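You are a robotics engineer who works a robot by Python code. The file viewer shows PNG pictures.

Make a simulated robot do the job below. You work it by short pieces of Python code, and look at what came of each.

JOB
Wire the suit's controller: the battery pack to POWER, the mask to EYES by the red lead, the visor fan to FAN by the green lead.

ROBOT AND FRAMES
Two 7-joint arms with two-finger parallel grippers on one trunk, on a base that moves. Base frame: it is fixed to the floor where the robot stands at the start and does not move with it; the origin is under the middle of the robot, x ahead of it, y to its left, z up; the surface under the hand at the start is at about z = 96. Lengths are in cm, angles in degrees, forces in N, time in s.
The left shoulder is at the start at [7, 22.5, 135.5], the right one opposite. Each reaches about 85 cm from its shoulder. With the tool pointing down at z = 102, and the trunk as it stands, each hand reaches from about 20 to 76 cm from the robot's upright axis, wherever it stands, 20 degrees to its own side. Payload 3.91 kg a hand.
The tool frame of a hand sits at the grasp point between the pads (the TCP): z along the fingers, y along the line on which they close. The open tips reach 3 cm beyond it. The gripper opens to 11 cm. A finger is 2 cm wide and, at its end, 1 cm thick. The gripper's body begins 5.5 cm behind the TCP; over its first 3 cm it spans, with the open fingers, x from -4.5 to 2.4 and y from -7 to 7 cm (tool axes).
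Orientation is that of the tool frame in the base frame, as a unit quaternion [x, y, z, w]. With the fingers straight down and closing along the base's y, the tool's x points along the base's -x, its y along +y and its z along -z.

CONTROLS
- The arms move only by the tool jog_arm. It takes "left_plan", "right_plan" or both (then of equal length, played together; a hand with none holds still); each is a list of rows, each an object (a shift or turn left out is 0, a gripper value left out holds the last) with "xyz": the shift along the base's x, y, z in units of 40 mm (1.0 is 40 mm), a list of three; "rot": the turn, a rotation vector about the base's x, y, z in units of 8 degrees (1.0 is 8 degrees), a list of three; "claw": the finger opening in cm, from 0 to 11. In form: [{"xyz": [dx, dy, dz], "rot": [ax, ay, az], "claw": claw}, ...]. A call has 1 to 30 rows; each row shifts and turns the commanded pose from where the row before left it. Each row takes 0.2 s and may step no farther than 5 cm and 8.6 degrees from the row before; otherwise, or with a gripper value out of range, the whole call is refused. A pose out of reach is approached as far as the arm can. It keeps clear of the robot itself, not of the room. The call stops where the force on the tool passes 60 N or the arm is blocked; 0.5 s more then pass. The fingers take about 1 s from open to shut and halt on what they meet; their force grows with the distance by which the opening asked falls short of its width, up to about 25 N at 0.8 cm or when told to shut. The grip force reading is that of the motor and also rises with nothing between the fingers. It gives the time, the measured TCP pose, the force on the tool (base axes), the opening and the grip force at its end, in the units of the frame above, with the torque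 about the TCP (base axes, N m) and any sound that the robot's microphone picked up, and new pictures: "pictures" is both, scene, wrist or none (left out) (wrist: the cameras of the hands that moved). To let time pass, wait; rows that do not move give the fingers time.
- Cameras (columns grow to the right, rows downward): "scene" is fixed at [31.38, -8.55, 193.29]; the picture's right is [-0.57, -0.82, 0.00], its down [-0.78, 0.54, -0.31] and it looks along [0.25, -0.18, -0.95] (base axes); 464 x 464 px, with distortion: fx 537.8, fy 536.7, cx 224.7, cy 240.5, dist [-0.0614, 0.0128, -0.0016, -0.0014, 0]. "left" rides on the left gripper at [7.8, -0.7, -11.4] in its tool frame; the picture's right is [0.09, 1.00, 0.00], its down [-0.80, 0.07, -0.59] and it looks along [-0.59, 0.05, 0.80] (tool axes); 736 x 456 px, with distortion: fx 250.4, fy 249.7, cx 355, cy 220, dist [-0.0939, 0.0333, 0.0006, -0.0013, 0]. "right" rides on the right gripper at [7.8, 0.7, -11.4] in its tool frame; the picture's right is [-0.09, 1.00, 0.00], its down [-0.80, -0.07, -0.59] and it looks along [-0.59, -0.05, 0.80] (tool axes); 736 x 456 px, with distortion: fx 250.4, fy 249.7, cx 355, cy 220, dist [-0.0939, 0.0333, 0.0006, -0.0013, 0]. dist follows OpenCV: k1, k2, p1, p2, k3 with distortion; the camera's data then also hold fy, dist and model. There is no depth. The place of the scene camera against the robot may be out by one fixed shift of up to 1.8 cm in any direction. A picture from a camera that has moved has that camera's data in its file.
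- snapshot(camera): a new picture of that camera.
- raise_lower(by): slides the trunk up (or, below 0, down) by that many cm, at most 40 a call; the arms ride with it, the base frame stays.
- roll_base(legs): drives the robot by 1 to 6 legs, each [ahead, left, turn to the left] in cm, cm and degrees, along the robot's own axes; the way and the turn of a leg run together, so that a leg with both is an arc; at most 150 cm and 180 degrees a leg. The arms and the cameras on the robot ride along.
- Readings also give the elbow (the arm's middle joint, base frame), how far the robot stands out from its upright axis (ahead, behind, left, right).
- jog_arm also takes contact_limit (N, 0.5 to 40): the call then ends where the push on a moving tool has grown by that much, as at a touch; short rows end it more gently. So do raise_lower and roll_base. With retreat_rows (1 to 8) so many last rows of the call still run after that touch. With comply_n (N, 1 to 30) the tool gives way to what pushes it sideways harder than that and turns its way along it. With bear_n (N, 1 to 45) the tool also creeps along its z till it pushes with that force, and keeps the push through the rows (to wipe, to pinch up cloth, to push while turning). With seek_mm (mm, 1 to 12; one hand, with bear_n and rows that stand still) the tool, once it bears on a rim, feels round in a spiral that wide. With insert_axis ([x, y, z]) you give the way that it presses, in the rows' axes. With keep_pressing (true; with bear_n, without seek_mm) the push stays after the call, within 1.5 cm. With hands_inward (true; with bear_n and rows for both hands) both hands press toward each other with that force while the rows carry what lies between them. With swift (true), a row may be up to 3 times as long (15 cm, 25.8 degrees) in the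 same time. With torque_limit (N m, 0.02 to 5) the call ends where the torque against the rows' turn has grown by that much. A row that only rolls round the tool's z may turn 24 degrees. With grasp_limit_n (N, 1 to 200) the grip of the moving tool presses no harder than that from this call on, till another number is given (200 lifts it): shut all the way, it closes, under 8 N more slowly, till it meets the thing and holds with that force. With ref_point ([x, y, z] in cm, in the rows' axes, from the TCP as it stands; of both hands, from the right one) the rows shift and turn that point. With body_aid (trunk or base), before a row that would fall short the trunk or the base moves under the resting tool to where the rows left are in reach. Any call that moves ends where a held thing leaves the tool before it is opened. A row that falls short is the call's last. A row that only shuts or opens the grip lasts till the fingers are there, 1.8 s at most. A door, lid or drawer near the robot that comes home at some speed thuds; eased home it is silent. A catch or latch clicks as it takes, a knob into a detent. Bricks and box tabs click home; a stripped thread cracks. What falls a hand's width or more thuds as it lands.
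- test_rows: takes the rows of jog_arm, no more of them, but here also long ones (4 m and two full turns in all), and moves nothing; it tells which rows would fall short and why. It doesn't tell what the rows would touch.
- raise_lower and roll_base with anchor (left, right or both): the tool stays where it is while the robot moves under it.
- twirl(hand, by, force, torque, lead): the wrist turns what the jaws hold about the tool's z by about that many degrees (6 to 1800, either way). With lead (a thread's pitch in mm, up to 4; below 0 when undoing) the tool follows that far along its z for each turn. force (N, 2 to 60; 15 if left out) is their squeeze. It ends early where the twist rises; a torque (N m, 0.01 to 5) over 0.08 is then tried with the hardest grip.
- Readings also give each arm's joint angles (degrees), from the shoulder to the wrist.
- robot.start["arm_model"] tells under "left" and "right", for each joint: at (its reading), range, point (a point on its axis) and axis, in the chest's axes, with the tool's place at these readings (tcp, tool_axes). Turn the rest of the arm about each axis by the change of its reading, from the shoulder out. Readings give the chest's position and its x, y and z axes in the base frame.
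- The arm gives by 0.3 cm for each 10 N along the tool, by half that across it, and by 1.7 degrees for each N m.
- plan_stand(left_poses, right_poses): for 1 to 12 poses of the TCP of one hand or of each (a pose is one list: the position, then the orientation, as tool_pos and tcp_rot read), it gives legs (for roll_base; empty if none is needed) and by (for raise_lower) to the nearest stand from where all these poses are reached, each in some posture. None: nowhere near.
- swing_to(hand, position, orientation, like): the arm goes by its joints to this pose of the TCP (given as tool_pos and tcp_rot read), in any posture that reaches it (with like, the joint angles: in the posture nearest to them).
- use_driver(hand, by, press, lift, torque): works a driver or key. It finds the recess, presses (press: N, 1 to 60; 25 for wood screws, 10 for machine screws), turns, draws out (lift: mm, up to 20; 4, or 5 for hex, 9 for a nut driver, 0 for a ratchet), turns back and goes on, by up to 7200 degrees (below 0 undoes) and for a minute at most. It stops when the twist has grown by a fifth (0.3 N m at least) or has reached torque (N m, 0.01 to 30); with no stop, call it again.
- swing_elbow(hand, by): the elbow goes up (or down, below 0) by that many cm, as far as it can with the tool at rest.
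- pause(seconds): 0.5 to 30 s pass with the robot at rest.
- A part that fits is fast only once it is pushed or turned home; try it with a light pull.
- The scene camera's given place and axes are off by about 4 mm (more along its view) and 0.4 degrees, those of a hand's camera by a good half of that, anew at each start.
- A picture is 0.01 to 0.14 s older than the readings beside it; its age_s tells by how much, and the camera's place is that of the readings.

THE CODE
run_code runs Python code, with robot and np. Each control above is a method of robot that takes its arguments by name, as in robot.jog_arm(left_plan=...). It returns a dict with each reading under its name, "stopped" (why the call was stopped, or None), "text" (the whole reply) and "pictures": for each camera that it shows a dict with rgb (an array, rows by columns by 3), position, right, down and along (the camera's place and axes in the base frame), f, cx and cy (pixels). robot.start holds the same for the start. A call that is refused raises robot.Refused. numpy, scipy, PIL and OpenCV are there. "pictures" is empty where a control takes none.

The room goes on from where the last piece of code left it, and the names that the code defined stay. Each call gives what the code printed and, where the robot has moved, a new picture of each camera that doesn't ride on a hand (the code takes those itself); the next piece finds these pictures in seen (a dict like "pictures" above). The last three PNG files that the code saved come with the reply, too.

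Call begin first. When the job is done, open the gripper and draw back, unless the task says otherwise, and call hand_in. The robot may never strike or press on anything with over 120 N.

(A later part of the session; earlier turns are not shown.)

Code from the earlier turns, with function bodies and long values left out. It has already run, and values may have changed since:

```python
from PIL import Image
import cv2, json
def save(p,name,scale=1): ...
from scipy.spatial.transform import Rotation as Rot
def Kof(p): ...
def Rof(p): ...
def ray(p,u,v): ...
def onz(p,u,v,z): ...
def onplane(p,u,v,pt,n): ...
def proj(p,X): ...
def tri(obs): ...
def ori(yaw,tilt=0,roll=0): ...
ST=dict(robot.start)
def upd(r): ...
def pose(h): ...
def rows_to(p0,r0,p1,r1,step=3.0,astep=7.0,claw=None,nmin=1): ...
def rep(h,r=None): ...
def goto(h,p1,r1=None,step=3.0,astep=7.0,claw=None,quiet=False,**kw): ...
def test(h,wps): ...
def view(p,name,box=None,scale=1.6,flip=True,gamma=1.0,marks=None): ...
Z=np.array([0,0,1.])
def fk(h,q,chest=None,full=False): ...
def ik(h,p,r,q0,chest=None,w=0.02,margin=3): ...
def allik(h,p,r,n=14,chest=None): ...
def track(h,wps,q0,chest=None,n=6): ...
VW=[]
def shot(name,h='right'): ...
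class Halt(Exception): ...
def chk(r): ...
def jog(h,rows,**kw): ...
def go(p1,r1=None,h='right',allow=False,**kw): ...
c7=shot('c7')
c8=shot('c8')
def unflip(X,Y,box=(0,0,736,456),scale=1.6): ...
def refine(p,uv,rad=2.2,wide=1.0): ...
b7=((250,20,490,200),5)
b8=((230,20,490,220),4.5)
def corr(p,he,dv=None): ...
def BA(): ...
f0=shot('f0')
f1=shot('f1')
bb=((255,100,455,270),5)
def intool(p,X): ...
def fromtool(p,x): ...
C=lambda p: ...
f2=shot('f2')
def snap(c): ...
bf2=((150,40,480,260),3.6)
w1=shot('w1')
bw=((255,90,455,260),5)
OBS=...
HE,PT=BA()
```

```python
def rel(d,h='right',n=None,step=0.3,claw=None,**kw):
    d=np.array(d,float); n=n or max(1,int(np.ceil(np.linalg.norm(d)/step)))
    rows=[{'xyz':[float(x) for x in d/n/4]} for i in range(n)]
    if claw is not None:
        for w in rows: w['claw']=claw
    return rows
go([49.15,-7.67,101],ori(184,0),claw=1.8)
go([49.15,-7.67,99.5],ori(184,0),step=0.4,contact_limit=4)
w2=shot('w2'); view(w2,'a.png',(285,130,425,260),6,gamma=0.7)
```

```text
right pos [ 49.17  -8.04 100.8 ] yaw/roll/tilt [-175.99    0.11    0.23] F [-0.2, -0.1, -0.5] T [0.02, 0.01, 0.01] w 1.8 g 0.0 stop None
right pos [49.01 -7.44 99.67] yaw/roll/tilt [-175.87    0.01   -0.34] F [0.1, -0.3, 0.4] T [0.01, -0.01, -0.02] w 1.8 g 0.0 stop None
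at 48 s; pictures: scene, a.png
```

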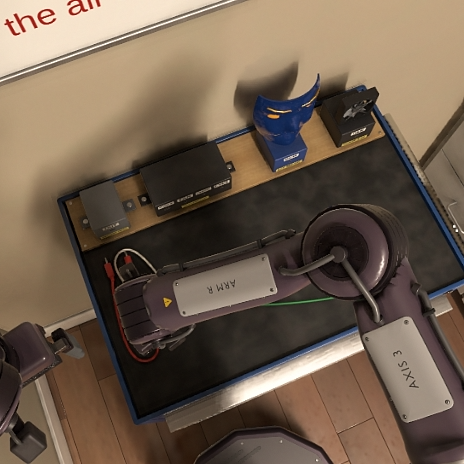

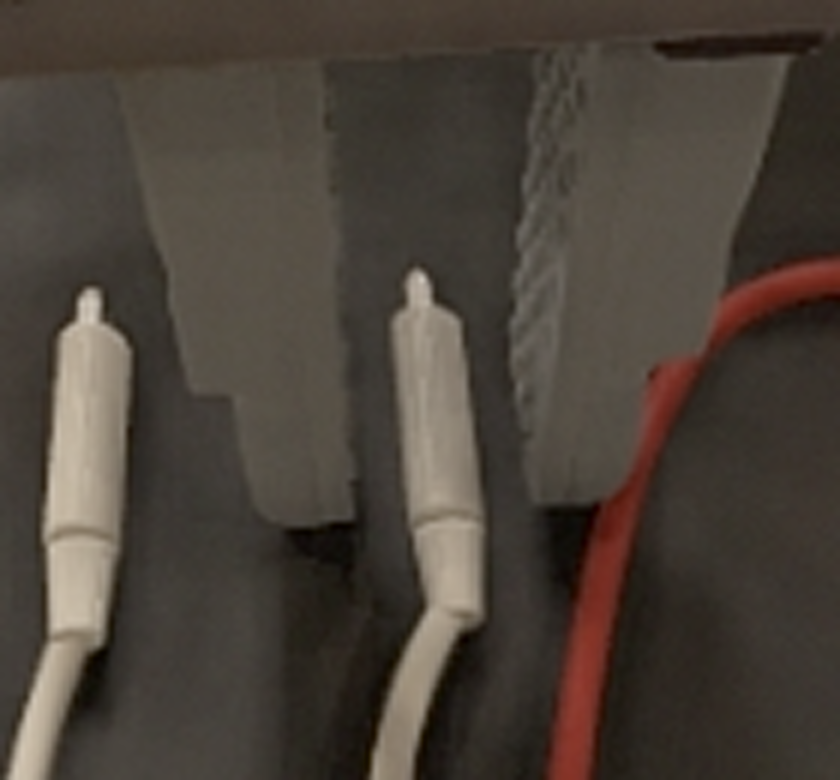

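```python
EST={'right':[pose('right')[0],ori(184,0)]}
def jog(h,rows,**kw):
    r=upd(robot.jog_arm(**{h+'_plan':rows},**kw)); chk(r)
    pm,rm=pose(h)
    if h not in EST or r['stopped'] or any(k in kw for k in('bear_n','comply_n')) or 'short' in r['text']:
        keep=h in EST and np.degrees((EST[h][1]*rm.inv()).magnitude())<1.0 and not any(np.any(w.get('rot',[0])) for w in rows)
        EST[h]=[pm,EST[h][1] if keep else rm]
    else:
        p,q=EST[h]
        for w in rows:
            p=p+4*np.array(w.get('xyz',[0,0,0]),float); q=Rot.from_rotvec(np.radians(8*np.array(w.get('rot',[0,0,0]),float)))*q
        e=pm-p; g=0.25 if np.linalg.norm(e)<0.6 else 1.0
        if g==1: print('  big pose error',e)
        er=(rm*q.inv()).as_rotvec()
        EST[h]=[p+g*e,Rot.from_rotvec(er*(0.25 if np.degrees(np.linalg.norm(er))<1.5 else 1))*q]
    return r
def goto(h,p1,r1=None,step=3.0,astep=7.0,claw=None,quiet=False,**kw):
    p0,r0=EST[h] if h in EST else pose(h)
    if r1 is None: r1=r0
    rows=rows_to(p0,r0,p1,r1,step,astep,claw)
    while rows:
        r=jog(h,rows[:30],**kw); rows=rows[30:]
        if r['stopped']: break
    if not quiet: rep(h)
    return r
yd=ori(184).apply([0,1,0])
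r=jog('right',rel(yd*0.45-Z*0.1,n=3)+rel(yd*0.85+Z*0.6,n=8)+rel(yd*0.25,n=2)); rep('right')
w3=shot('w3'); view(w3,'a.png',(285,130,425,260),6,gamma=0.7)
```

```text
right pos [ 49.21  -8.99 100.24] yaw/roll/tilt [-175.87    0.01   -0.34] F [0.3, -0.2, 0.0] T [0.0, -0.04, -0.01] w 1.8 g 0.1 stop None
at 51 s; pictures: scene, a.png
```

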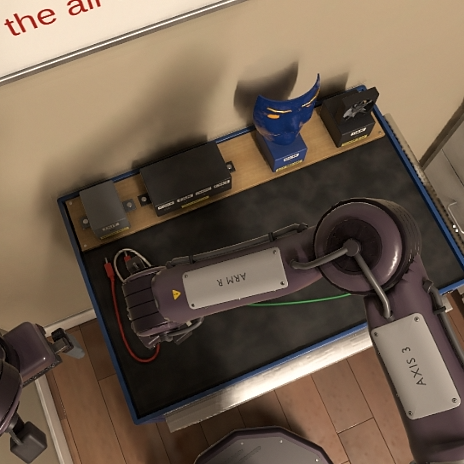

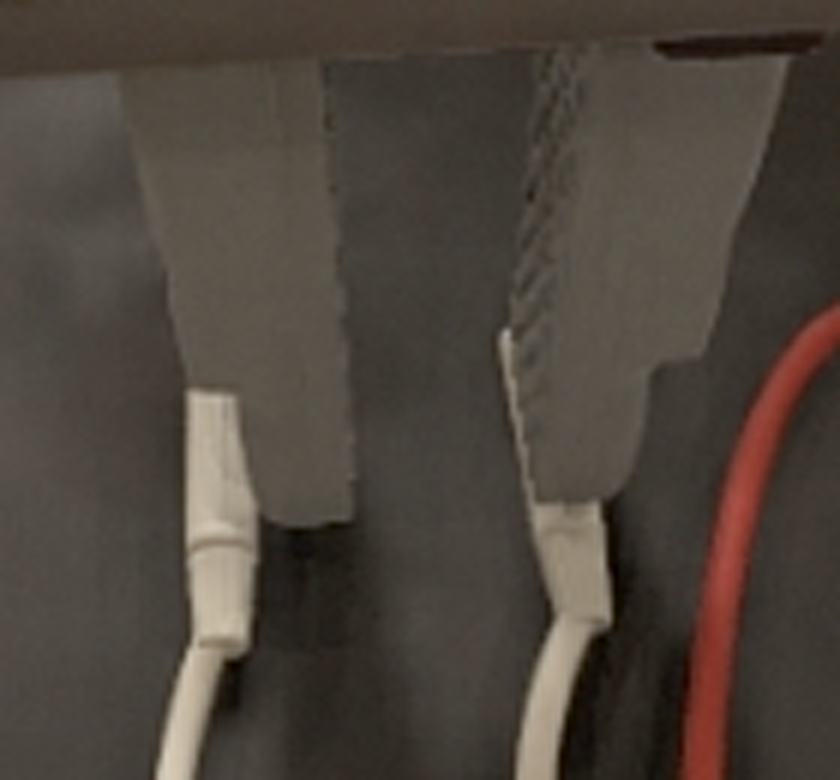

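```python
def strip(ps,name,box=(310,140,410,260),scale=4,gamma=0.7,cols=3):
    ts=[]
    for p in ps:
        x0,y0,x1,y1=box
        im=(255*(p['rgb'][y0:y1,x0:x1]/255.)**gamma).astype(np.uint8)
        ts.append(cv2.resize(im,None,fx=scale,fy=scale,interpolation=cv2.INTER_CUBIC)[::-1,::-1])
    while len(ts)%cols and len(ts)>cols: ts.append(ts[0]*0)
    Image.fromarray(np.vstack([np.hstack(ts[i:i+cols]) for i in range(0,len(ts),cols)])).save(name)
go([49.2,-9,100.6],step=0.5)
go([49.15,-7.65,100.6],step=0.5)
go([49.15,-7.65,99.3],step=0.4,contact_limit=4)
ps=[shot('x')]
for d in [(0.45,0),(0.25,0.12),(0.25,0.15)]:
    jog('right',rel(yd*d[0]+Z*d[1],n=3)); rep('right'); ps.append(shot('x'))
strip(ps,'a.png',cols=2,scale=5)
```

```text
right pos [ 49.24  -9.07 100.63] yaw/roll/tilt [-175.87    0.01   -0.34] F [0.0, 0.9, 0.3] T [0.04, 0.01, -0.03] w 1.8 g 0.0 stop None
right pos [ 49.14  -7.58 100.62] yaw/roll/tilt [-175.99    0.01   -0.34] F [0.0, -0.3, 0.6] T [0.03, 0.02, -0.02] w 1.8 g 0.1 stop None
right pos [49.25 -7.6  99.47] yaw/roll/tilt [-175.87    0.01   -0.34] F [0.4, 0.0, 2.6] T [0.09, -0.03, -0.02] w 1.8 g 0.1 stop None
right pos [49.15 -7.99 99.4 ] yaw/roll/tilt [-175.99   -0.22   -0.35] F [0.1, 1.2, 3.0] T [0.08, -0.01, 0.02] w 1.82 g 0.9 stop None
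right pos [49.31 -8.4  99.29] yaw/roll/tilt [-175.87   -0.1    -0.46] F [0.4, -0.9, -0.6] T [0.01, 0.03, 0.0] w 1.85 g 0.1 stop None
right pos [49.39 -8.44 99.72] yaw/roll/tilt [-175.87   -0.1    -0.46] F [1.2, 0.5, 0.2] T [-0.04, 0.0, 0.01] w 1.85 g 0.1 stop None
at 57 s; pictures: scene, a.png
```

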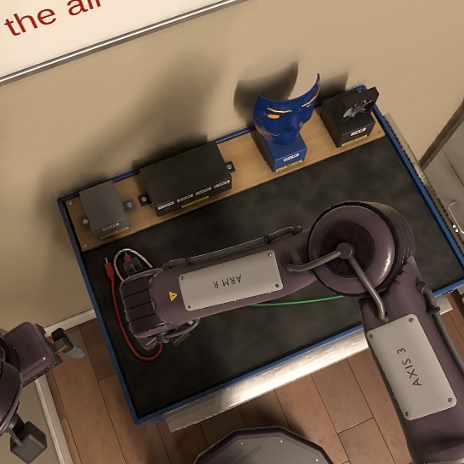

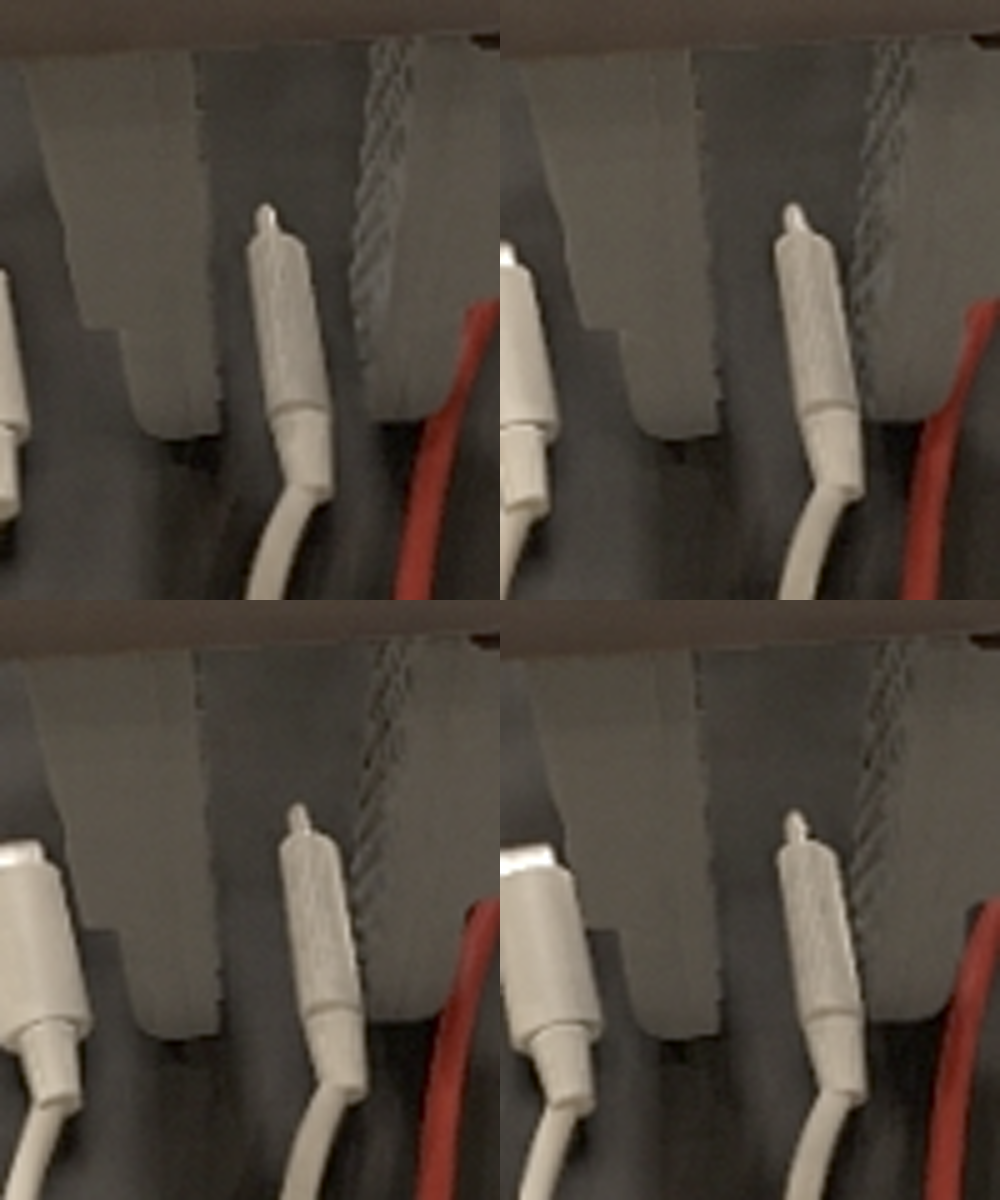

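```python
p,q=EST['right']
go(p-yd*0.2+Z*0.1,step=0.3)
go([49.3,-9,102.5],step=1,claw=None)
go([49.3,-9.5,103],claw=6)
jog('right',[{'claw':6}])
w4=shot('w4'); view(w4,'a.png',(255,90,455,260),5,gamma=0.8)
view(w4,'b.png',gamma=0.8)
```

```text
right pos [49.23 -8.4  99.69] yaw/roll/tilt [-175.87   -0.1    -0.46] F [-0.1, 0.9, -0.1] T [0.05, -0.02, 0.02] w 1.85 g 0.0 stop None
right pos [ 49.41  -9.   102.58] yaw/roll/tilt [-175.87   -0.1    -0.46] F [-0.3, -1.1, 0.3] T [0.01, 0.02, -0.04] w 1.85 g 0.1 stop None
right pos [ 49.27  -9.52 102.87] yaw/roll/tilt [-175.87   -0.22   -0.35] F [-0.6, 0.4, -1.1] T [0.01, 0.0, 0.02] w 6.01 g 0.0 stop None
at 60 s; pictures: scene, a.png, b.png
```

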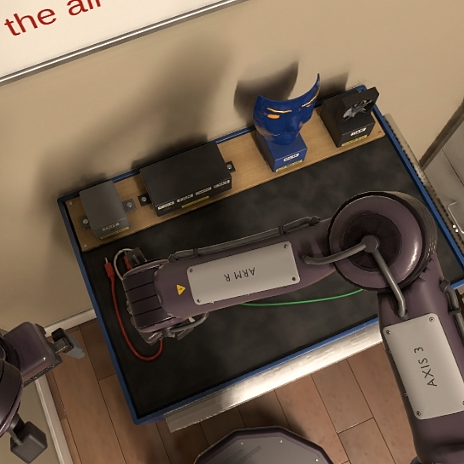

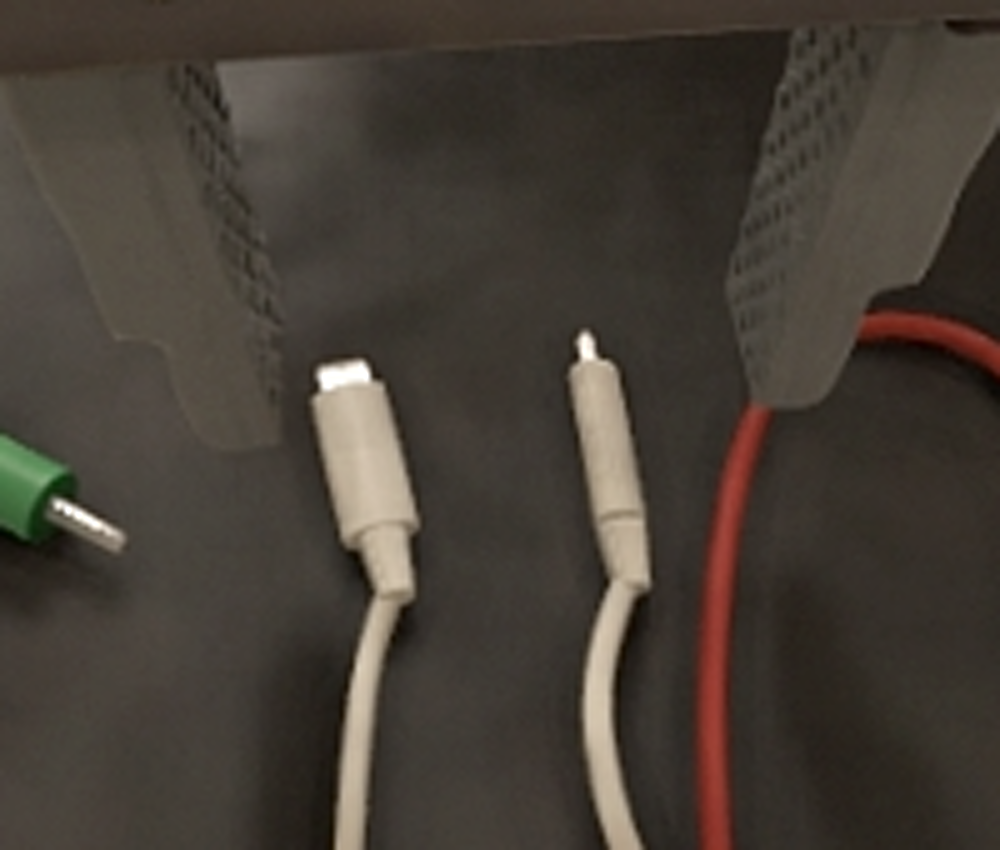

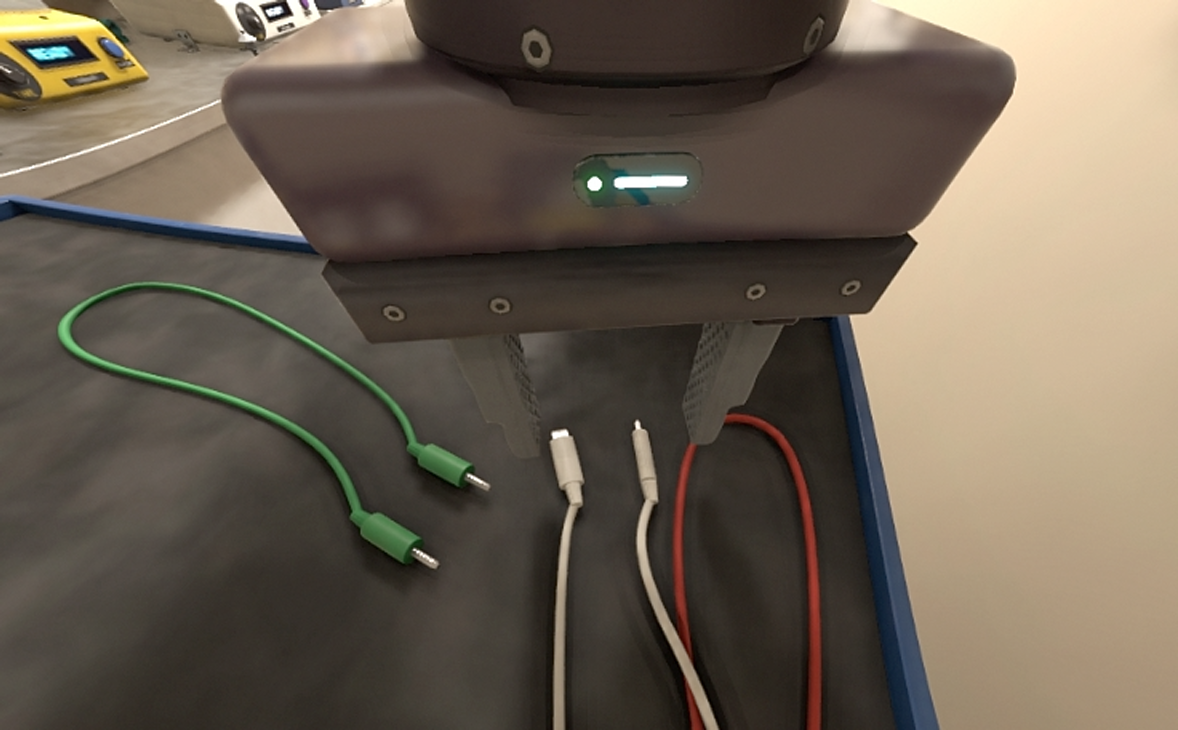

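```python
def loc(p,xy,box,z): return onz(C(p),*unflip(*xy,*box),z)
def hd(a,b): d=np.array(a)-np.array(b); return np.degrees(np.arctan2(d[1],d[0]))
Af=loc(w4,(593,362),bw,97.0);Ab=loc(w4,(620,515),bw,97.0);Bf=loc(w4,(348,385),bw,96.55);Bb=loc(w4,(381,525),bw,96.55)
print(Af,Ab,hd(Af,Ab),Bf,Bb,hd(Bf,Bb),loc(w4,(718,560),bw,96.15))
print('B width',np.linalg.norm(loc(w4,(325,470),bw,96.3)-loc(w4,(402,455),bw,96.3)),'A width',np.linalg.norm(loc(w4,(582,450),bw,96.7)-loc(w4,(630,445),bw,96.7)))
Ac=(Af+Ab)/2; ya=hd(Af,Ab)%360; yd=ori(ya).apply([0,1,0])
st=Ac+yd*(0.9-0.33-0.2)
go([st[0],st[1],101.2],ori(ya),claw=1.8); jog('right',[{'claw':1.8}])
go([st[0],st[1],99.6],step=0.4,contact_limit=4)
ps=[shot('x')]; strip(ps,'a.png',cols=1,scale=6)
```

```text
[47.72 -8.05 97.  ] [50.3 -7.8 97. ] -174.38732791456923 [ 47.85 -11.99  96.55] [ 50.24 -11.37  96.55] -165.3513910578599 [50.72 -6.26 96.15]
B width 1.2305261466874517 A width 0.7549765242926779
right pos [ 49.14  -8.37 101.17] yaw/roll/tilt [-174.73    0.33    0.36] F [-0.6, 0.7, 0.3] T [0.03, -0.03, 0.0] w 1.82 g 0.1 stop None
right pos [48.99 -8.11 99.55] yaw/roll/tilt [-174.73    0.33    0.36] F [0.2, 0.6, -0.1] T [-0.01, 0.0, -0.01] w 1.82 g 0.0 stop None
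at 63 s; pictures: scene, a.png
```

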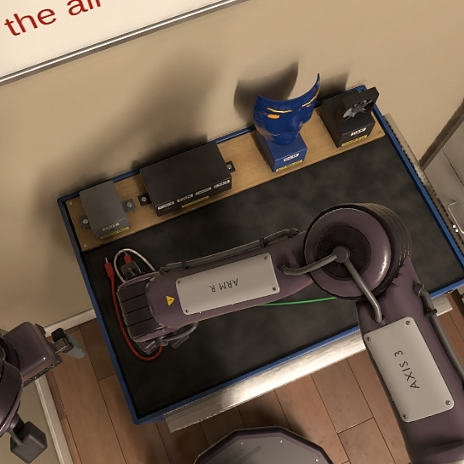

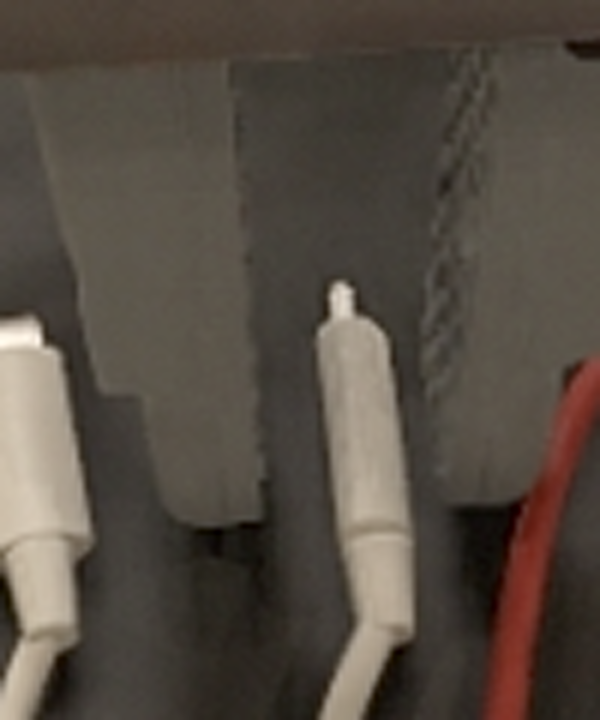

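```python
ps=[]
for d in [(0.33,0.1),(0.2,0.15),(0.2,0.1),(0.2,0.02),(0.25,-0.05),(0.25,-0.1)]:
    r=jog('right',rel(yd*d[0]+Z*d[1],n=2),contact_limit=6); rep('right'); ps.append(shot('x'))
    if r['stopped']: break
strip(ps,'a.png',cols=3,scale=4)
```

```text
right pos [49.1  -8.43 99.66] yaw/roll/tilt [-174.61    0.33    0.36] F [-0.1, 0.3, 0.2] T [0.01, 0.0, 0.0] w 1.82 g 0.1 stop None
right pos [49.15 -8.7  99.81] yaw/roll/tilt [-174.61    0.21    0.35] F [-0.6, -0.4, 0.7] T [0.01, 0.0, -0.02] w 1.82 g 0.1 stop None
right pos [49.19 -8.98 99.96] yaw/roll/tilt [-174.73    0.22    0.24] F [-0.1, 0.0, 0.4] T [0.0, 0.01, -0.04] w 1.82 g 0.1 stop None
right pos [49.15 -9.16 99.96] yaw/roll/tilt [-174.73    0.22    0.24] F [0.9, -0.9, 0.0] T [0.0, -0.02, -0.02] w 1.82 g 0.0 stop None
right pos [49.23 -9.38 99.96] yaw/roll/tilt [-174.73    0.33    0.24] F [0.8, 0.1, 1.2] T [-0.02, 0.02, -0.01] w 1.82 g 0.1 stop None
right pos [49.19 -9.79 99.83] yaw/roll/tilt [-174.73    0.22    0.24] F [-0.5, -0.5, 1.4] T [0.0, -0.04, 0.03] w 1.82 g 0.0 stop None
at 67 s; pictures: scene, a.png
```

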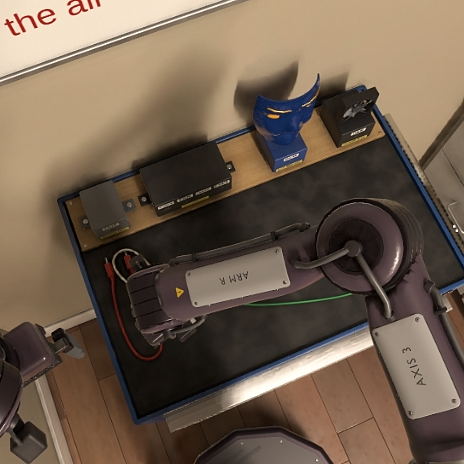

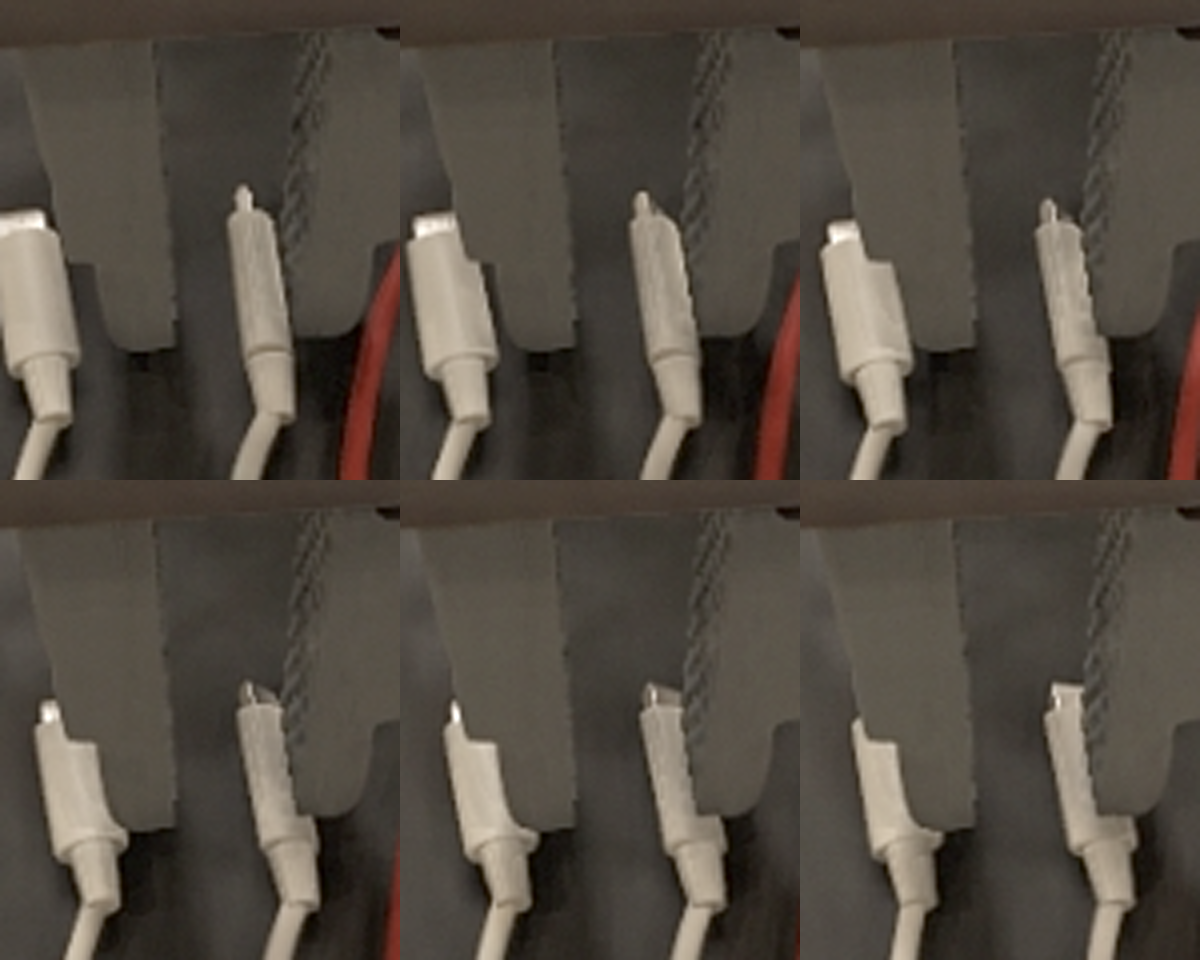

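```python
r=jog('right',rel(yd*0.12-Z*0.18,n=3),contact_limit=5); rep('right'); ps=[shot('x')]
upd(robot.pause(seconds=2))
jog('right',rel(Z*0.8,n=4)); ps.append(shot('x'))
jog('right',rel(Z*1.5,n=3,claw=6)); upd(robot.pause(seconds=1.5)); rep('right')
w5=shot('w5'); strip(ps,'a.png'); view(w5,'b.png',(255,90,455,260),5,gamma=0.8)
```

```text
right pos [49.18 -9.83 99.8 ] yaw/roll/tilt [-174.73    0.22    0.24] F [1.4, -0.4, 3.5] T [0.02, 0.01, 0.02] w 1.81 g 0.0 stop None
right pos [ 49.21  -9.87 101.86] yaw/roll/tilt [-174.61    0.1     0.35] F [0.9, -0.6, 0.1] T [0.0, 0.0, 0.01] w 5.94 g 0.1 stop None
at 74 s; pictures: scene, a.png, b.png
```

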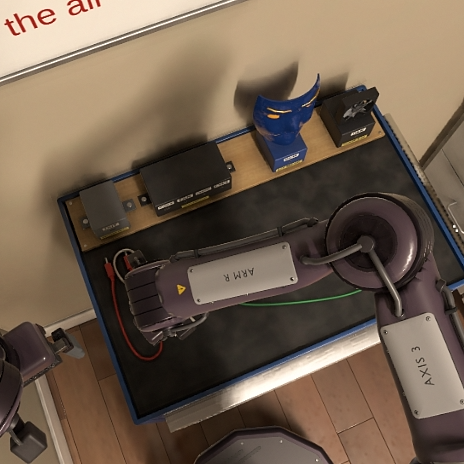

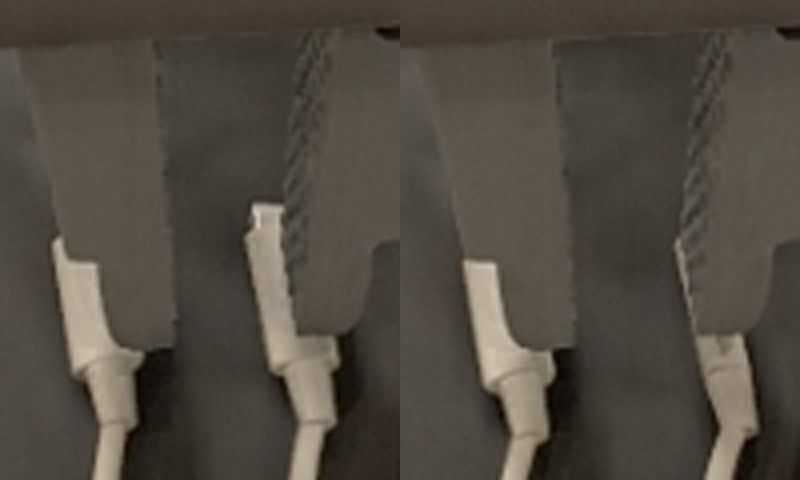

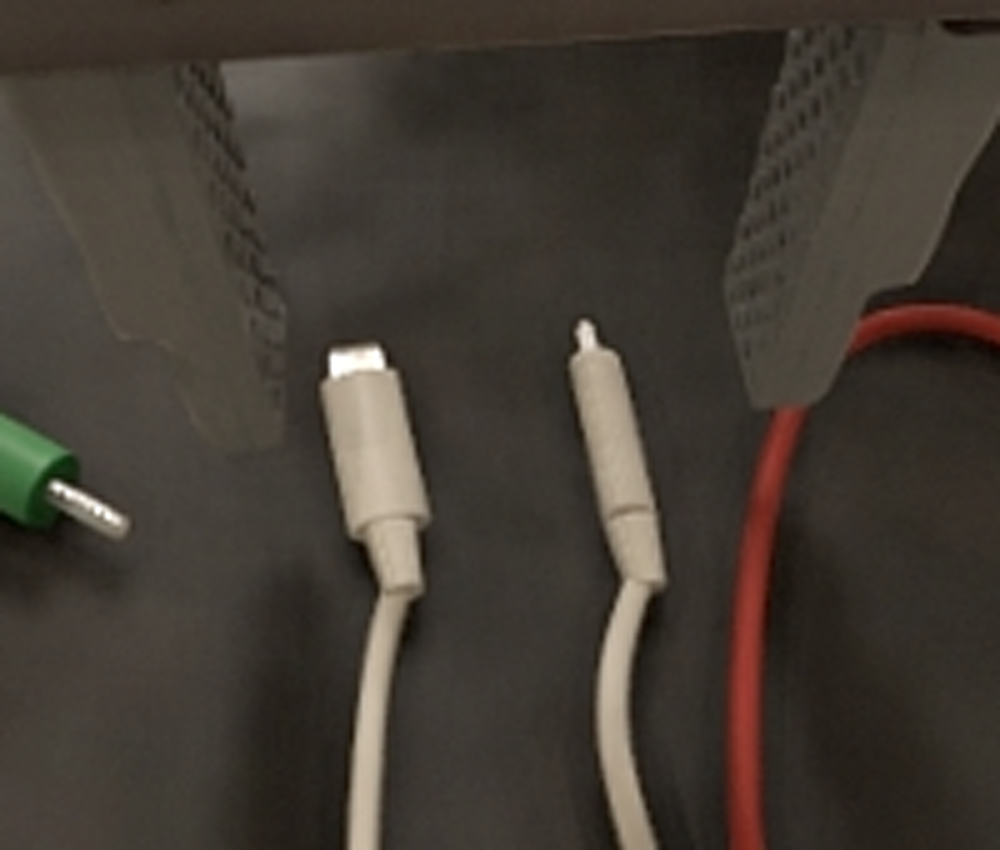

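```python
Af=loc(w5,(593,350),bw,97.0);Ab=loc(w5,(631,510),bw,97.0)
print(Af,Ab,hd(Af,Ab),loc(w5,(758,540),bw,96.15),loc(w5,(785,430),bw,96.15),'B left edge',loc(w5,(428,510),bw,96.3))
Ac=(Af+Ab)/2; ya=hd(Af,Ab)%360; yd=ori(ya).apply([0,1,0])
st=Ac+yd*0.15
go([st[0],st[1],101.0],ori(ya),claw=1.5); jog('right',[{'claw':1.5}])
r=go([st[0],st[1],99.12],step=0.3,contact_limit=4,allow=True)
ps=[shot('x')]
if not r['stopped']:
    jog('right',[{'xyz':list(-yd*0.1/4),'claw':1.5+0.2*(i+1)} for i in range(8)]+[{'claw':3.1}]); rep('right'); ps.append(shot('x'))
strip(ps,'a.png',box=(290,140,410,260),scale=5)
```

```text
[47.78 -8.48 97.  ] [50.36 -8.04 97.  ] -170.26467641154542 [50.47 -6.12 96.15] [48.69 -5.51 96.15] B left edge [ 50.09 -10.93  96.3 ]
right pos [ 48.93  -8.23 100.97] yaw/roll/tilt [-170.36    0.24   -0.09] F [0.6, 0.3, -0.4] T [0.0, -0.02, 0.0] w 1.48 g 0.1 stop None
right pos [49.11 -8.52 99.04] yaw/roll/tilt [-170.36    0.24   -0.09] F [0.6, 0.6, 0.4] T [0.03, -0.01, 0.01] w 1.48 g 0.1 stop None
right pos [48.99 -7.79 99.09] yaw/roll/tilt [-170.24   -0.11   -0.01] F [0.3, 0.5, -0.3] T [0.0, 0.02, -0.02] w 3.36 g 0.2 stop None
at 80 s; pictures: scene, a.png
```

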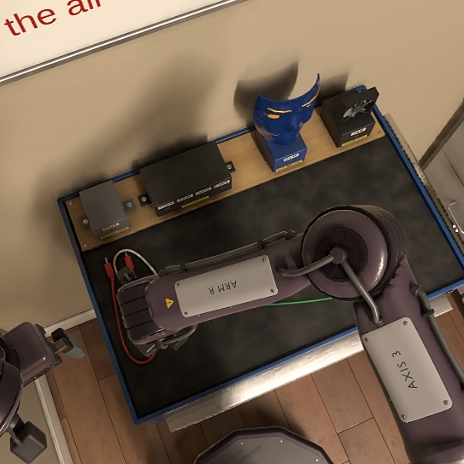

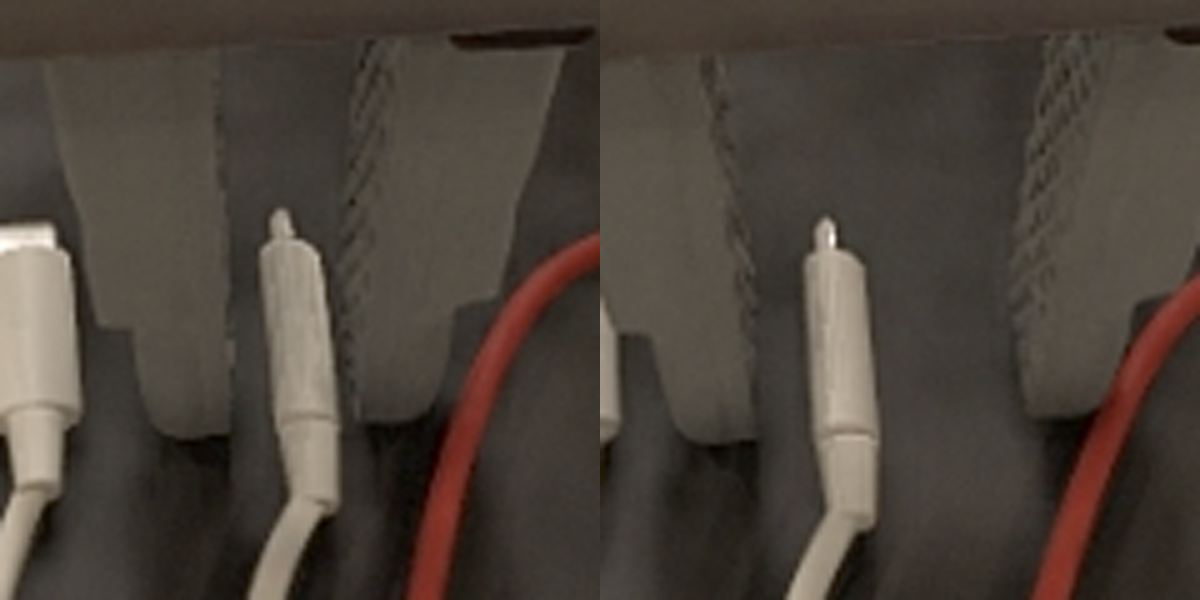

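```python
p,q=EST['right']; go([p[0],p[1],99.58],step=0.25)
ps=[]
for d in [(0.68,0.08),(0.2,0.15),(0.2,0.1),(0.2,0.02),(0.25,-0.03)]:
    r=jog('right',rel(-yd*d[0]+Z*d[1],n=3),contact_limit=5); rep('right'); ps.append(shot('x'))
    if r['stopped']: break
strip(ps,'a.png',box=(310,140,420,260),cols=3,scale=3.6)
```

```text
right pos [48.79 -7.57 99.53] yaw/roll/tilt [-170.24   -0.11   -0.01] F [-1.1, 0.3, -0.1] T [0.0, -0.04, 0.0] w 3.1 g 0.0 stop None
right pos [48.8  -6.99 99.61] yaw/roll/tilt [-170.24   -0.11   -0.01] F [0.4, -0.7, -0.6] T [0.0, -0.02, 0.01] w 3.1 g 0.0 stop None
right pos [48.83 -6.75 99.77] yaw/roll/tilt [-170.24   -0.11   -0.01] F [-0.3, 0.7, 0.7] T [0.0, 0.0, 0.02] w 3.1 g 0.1 stop None
right pos [48.85 -6.61 99.94] yaw/roll/tilt [-170.24   -0.11   -0.01] F [0.5, -0.4, 0.4] T [0.02, 0.0, 0.0] w 3.1 g 0.1 stop None
right pos [48.73 -6.34 99.85] yaw/roll/tilt [-170.24   -0.11   -0.01] F [-0.3, -0.7, 0.3] T [0.0, 0.0, 0.02] w 3.1 g 0.1 stop None
right pos [48.79 -6.11 99.89] yaw/roll/tilt [-170.24   -0.11   -0.01] F [0.3, -0.4, 0.4] T [-0.04, -0.01, -0.02] w 3.1 g 0.0 stop None
at 85 s; pictures: scene, a.png
```

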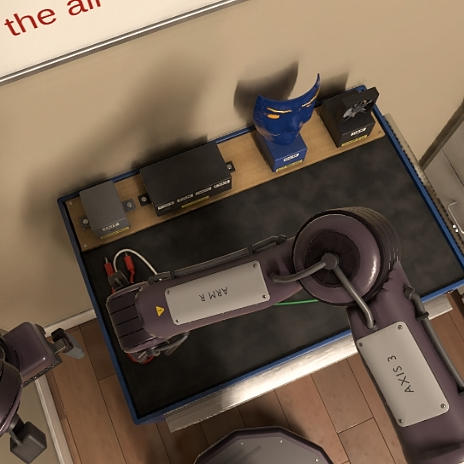

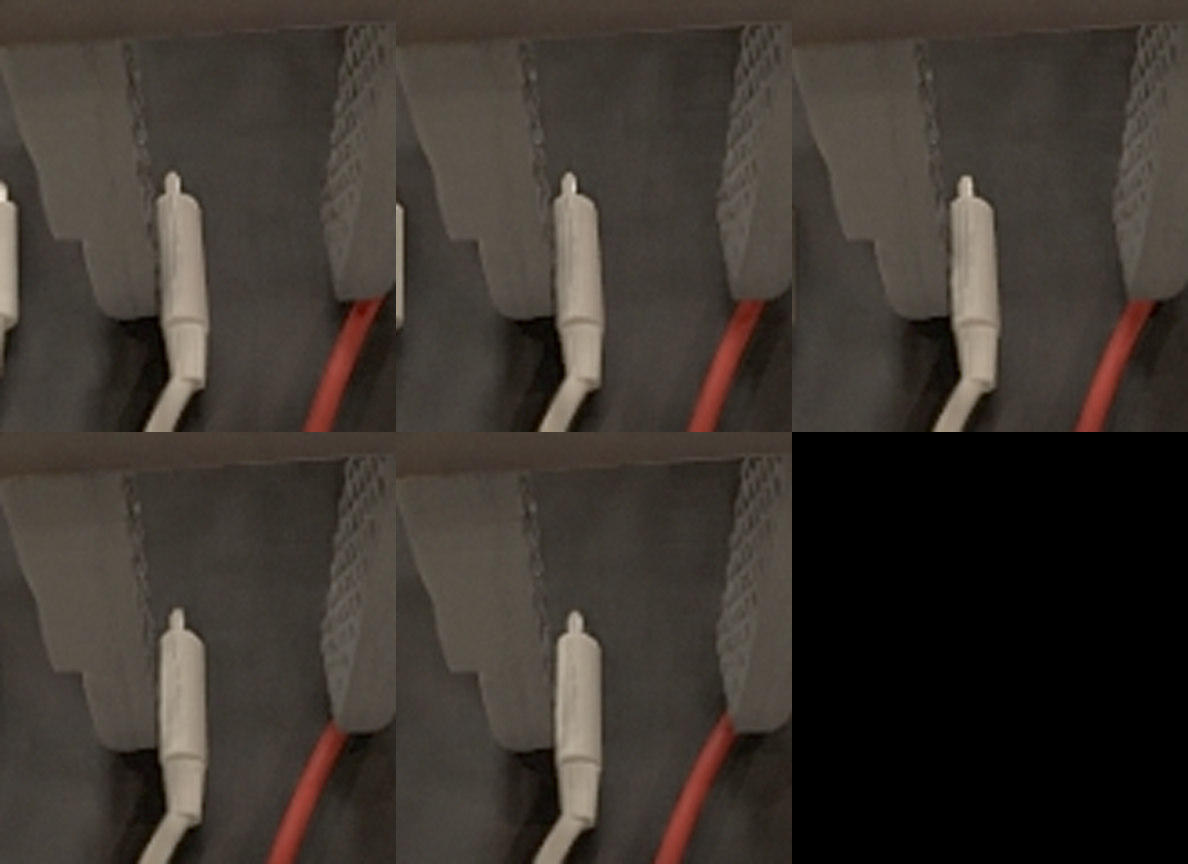

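```python
jog('right',rel(yd*0.1+Z*0.6,n=3)+rel(-yd*0.7,n=3)); rep('right')
r=jog('right',rel(-Z*0.6,n=12),contact_limit=2); rep('right')
ps=[shot('x')]
for i in range(3):
    r=jog('right',rel(-yd*0.5,n=9),bear_n=2); rep('right'); ps.append(shot('x'))
strip(ps,'a.png',box=(310,140,420,260),cols=2,scale=4.5)
```

```text
right pos [ 48.52  -5.41 100.45] yaw/roll/tilt [-170.24   -0.11   -0.01] F [-1.0, 0.3, 0.2] T [0.02, 0.02, -0.03] w 3.1 g 0.0 stop None
right pos [ 48.61  -5.52 100.16] yaw/roll/tilt [-170.24   -0.11   -0.01] F [0.3, -0.1, 0.2] T [-0.01, 0.04, 0.02] w 3.1 g 0.0 stop stopped in row 11 (right hand): the force on the tool changed by as much as was asked; the commanded pose now lies on the row's line, as far along as the tool got
right pos [ 48.49  -5.07 100.27] yaw/roll/tilt [-170.24    0.     -0.  ] F [0.2, 0.7, 3.0] T [-0.01, 0.01, 0.02] w 3.1 g 0.0 stop None
right pos [ 48.47  -4.59 100.1 ] yaw/roll/tilt [-170.24    0.     -0.  ] F [0.5, -0.3, 2.2] T [-0.06, -0.05, 0.02] w 3.1 g 0.0 stop None
right pos [ 48.34  -4.18 100.1 ] yaw/roll/tilt [-170.24   -0.11   -0.01] F [-0.3, 0.5, 1.6] T [-0.04, -0.01, 0.02] w 3.08 g 0.1 stop None
at 96 s; pictures: scene, a.png
```

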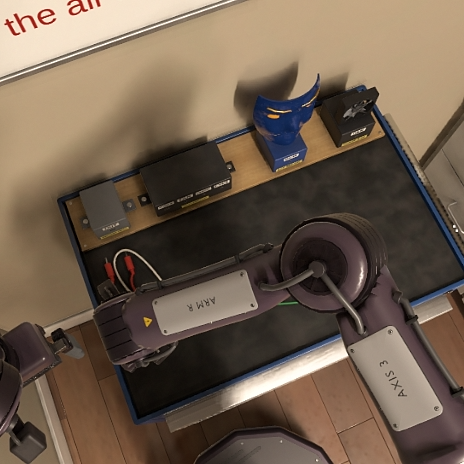

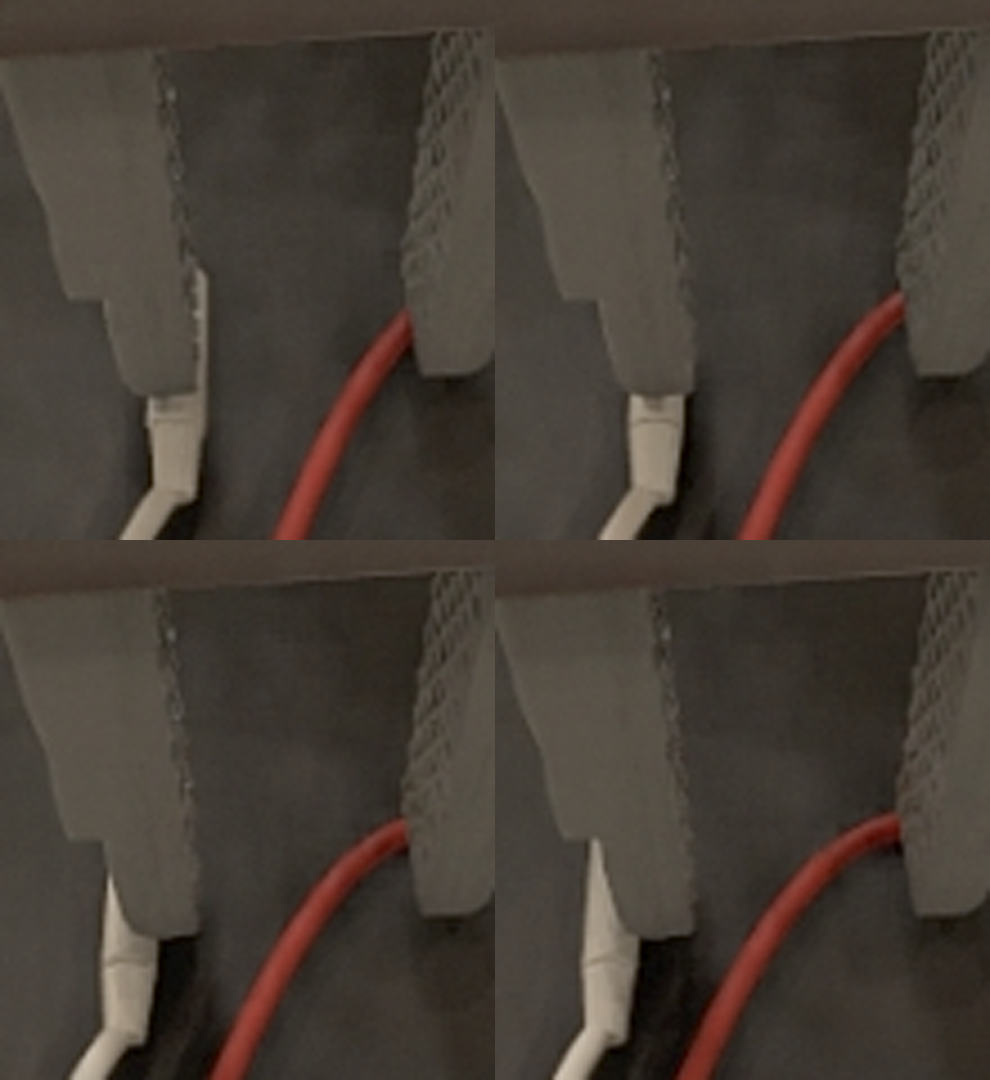

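```python
jog('right',rel(Z*1.5,n=4))
go([49,-8,106],ori(150,0),claw=7)
go([48,-9,106],ori(80,10))
go([48,-9.5,105],ori(10,25))
go([50,-9.5,102.5],ori(10,35))
w6=shot('w6'); view(w6,'a.png',(255,90,455,260),5,gamma=0.7); view(w6,'b.png',gamma=0.8); print(ST['right_joint angles'])
```

```text
right pos [ 49.02  -8.06 105.97] yaw/roll/tilt [150.09   0.    -0.  ] F [0.6, 0.8, -0.4] T [0.0, -0.02, 0.02] w 7.0 g 0.0 stop None
right pos [ 47.95  -9.02 105.92] yaw/roll/tilt [80.07  0.05  9.93] F [-1.1, -0.4, -0.3] T [0.03, 0.0, 0.0] w 7.0 g 0.1 stop None
right pos [ 47.88  -9.41 105.01] yaw/roll/tilt [10.18  0.33 24.95] F [0.2, -0.2, -0.2] T [-0.02, -0.01, 0.03] w 7.0 g 0.1 stop None
right pos [ 50.16  -9.64 102.54] yaw/roll/tilt [ 9.98  0.01 34.69] F [-0.5, -0.2, -0.3] T [-0.02, -0.01, -0.01] w 7.0 g 0.0 stop None
[80.1, 40.1, -105.9, 111.4, -48.3, -43.9, 137.8]
at 104 s; pictures: scene, a.png, b.png
```

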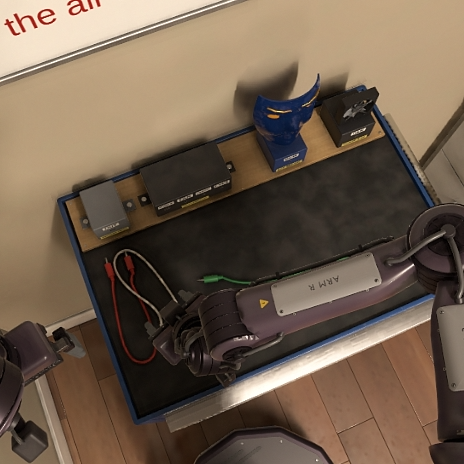

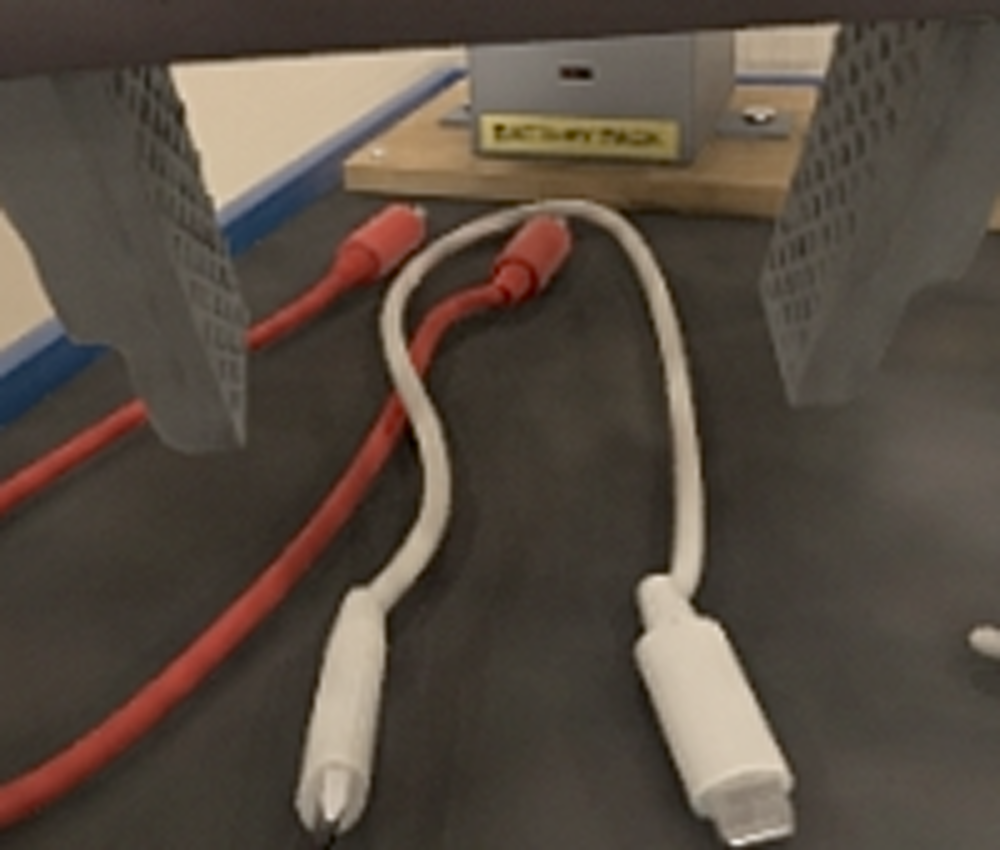

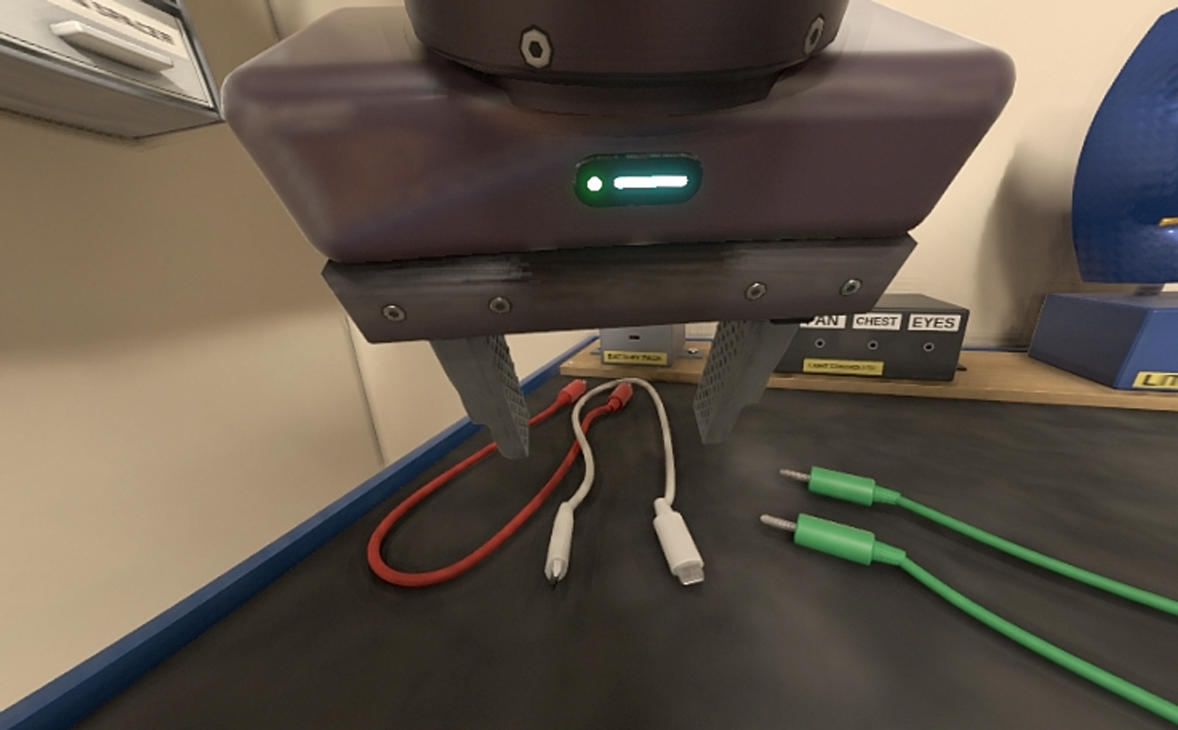

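```python
go([49,-9,106],ori(20,15))
go([49,-8,105],ori(100,5))
go([49,-7,102.5],ori(180,0),claw=3.0)
w7=shot('w7'); view(w7,'a.png',(255,90,455,260),5,gamma=0.8)
```

```text
right pos [ 49.11  -8.94 105.87] yaw/roll/tilt [20.14  0.26 14.99] F [-0.6, -0.3, -0.1] T [0.0, 0.03, -0.02] w 7.0 g 0.0 stop None
right pos [ 49.19  -8.05 105.04] yaw/roll/tilt [99.9  -0.18  4.95] F [-0.9, 0.9, 0.2] T [0.01, 0.02, 0.0] w 7.0 g 0.1 stop None
right pos [ 49.06  -6.98 102.49] yaw/roll/tilt [-180.      0.23    0.11] F [0.7, 0.4, 0.3] T [-0.02, 0.01, 0.0] w 2.99 g 0.1 stop None
at 112 s; pictures: scene, a.png
```

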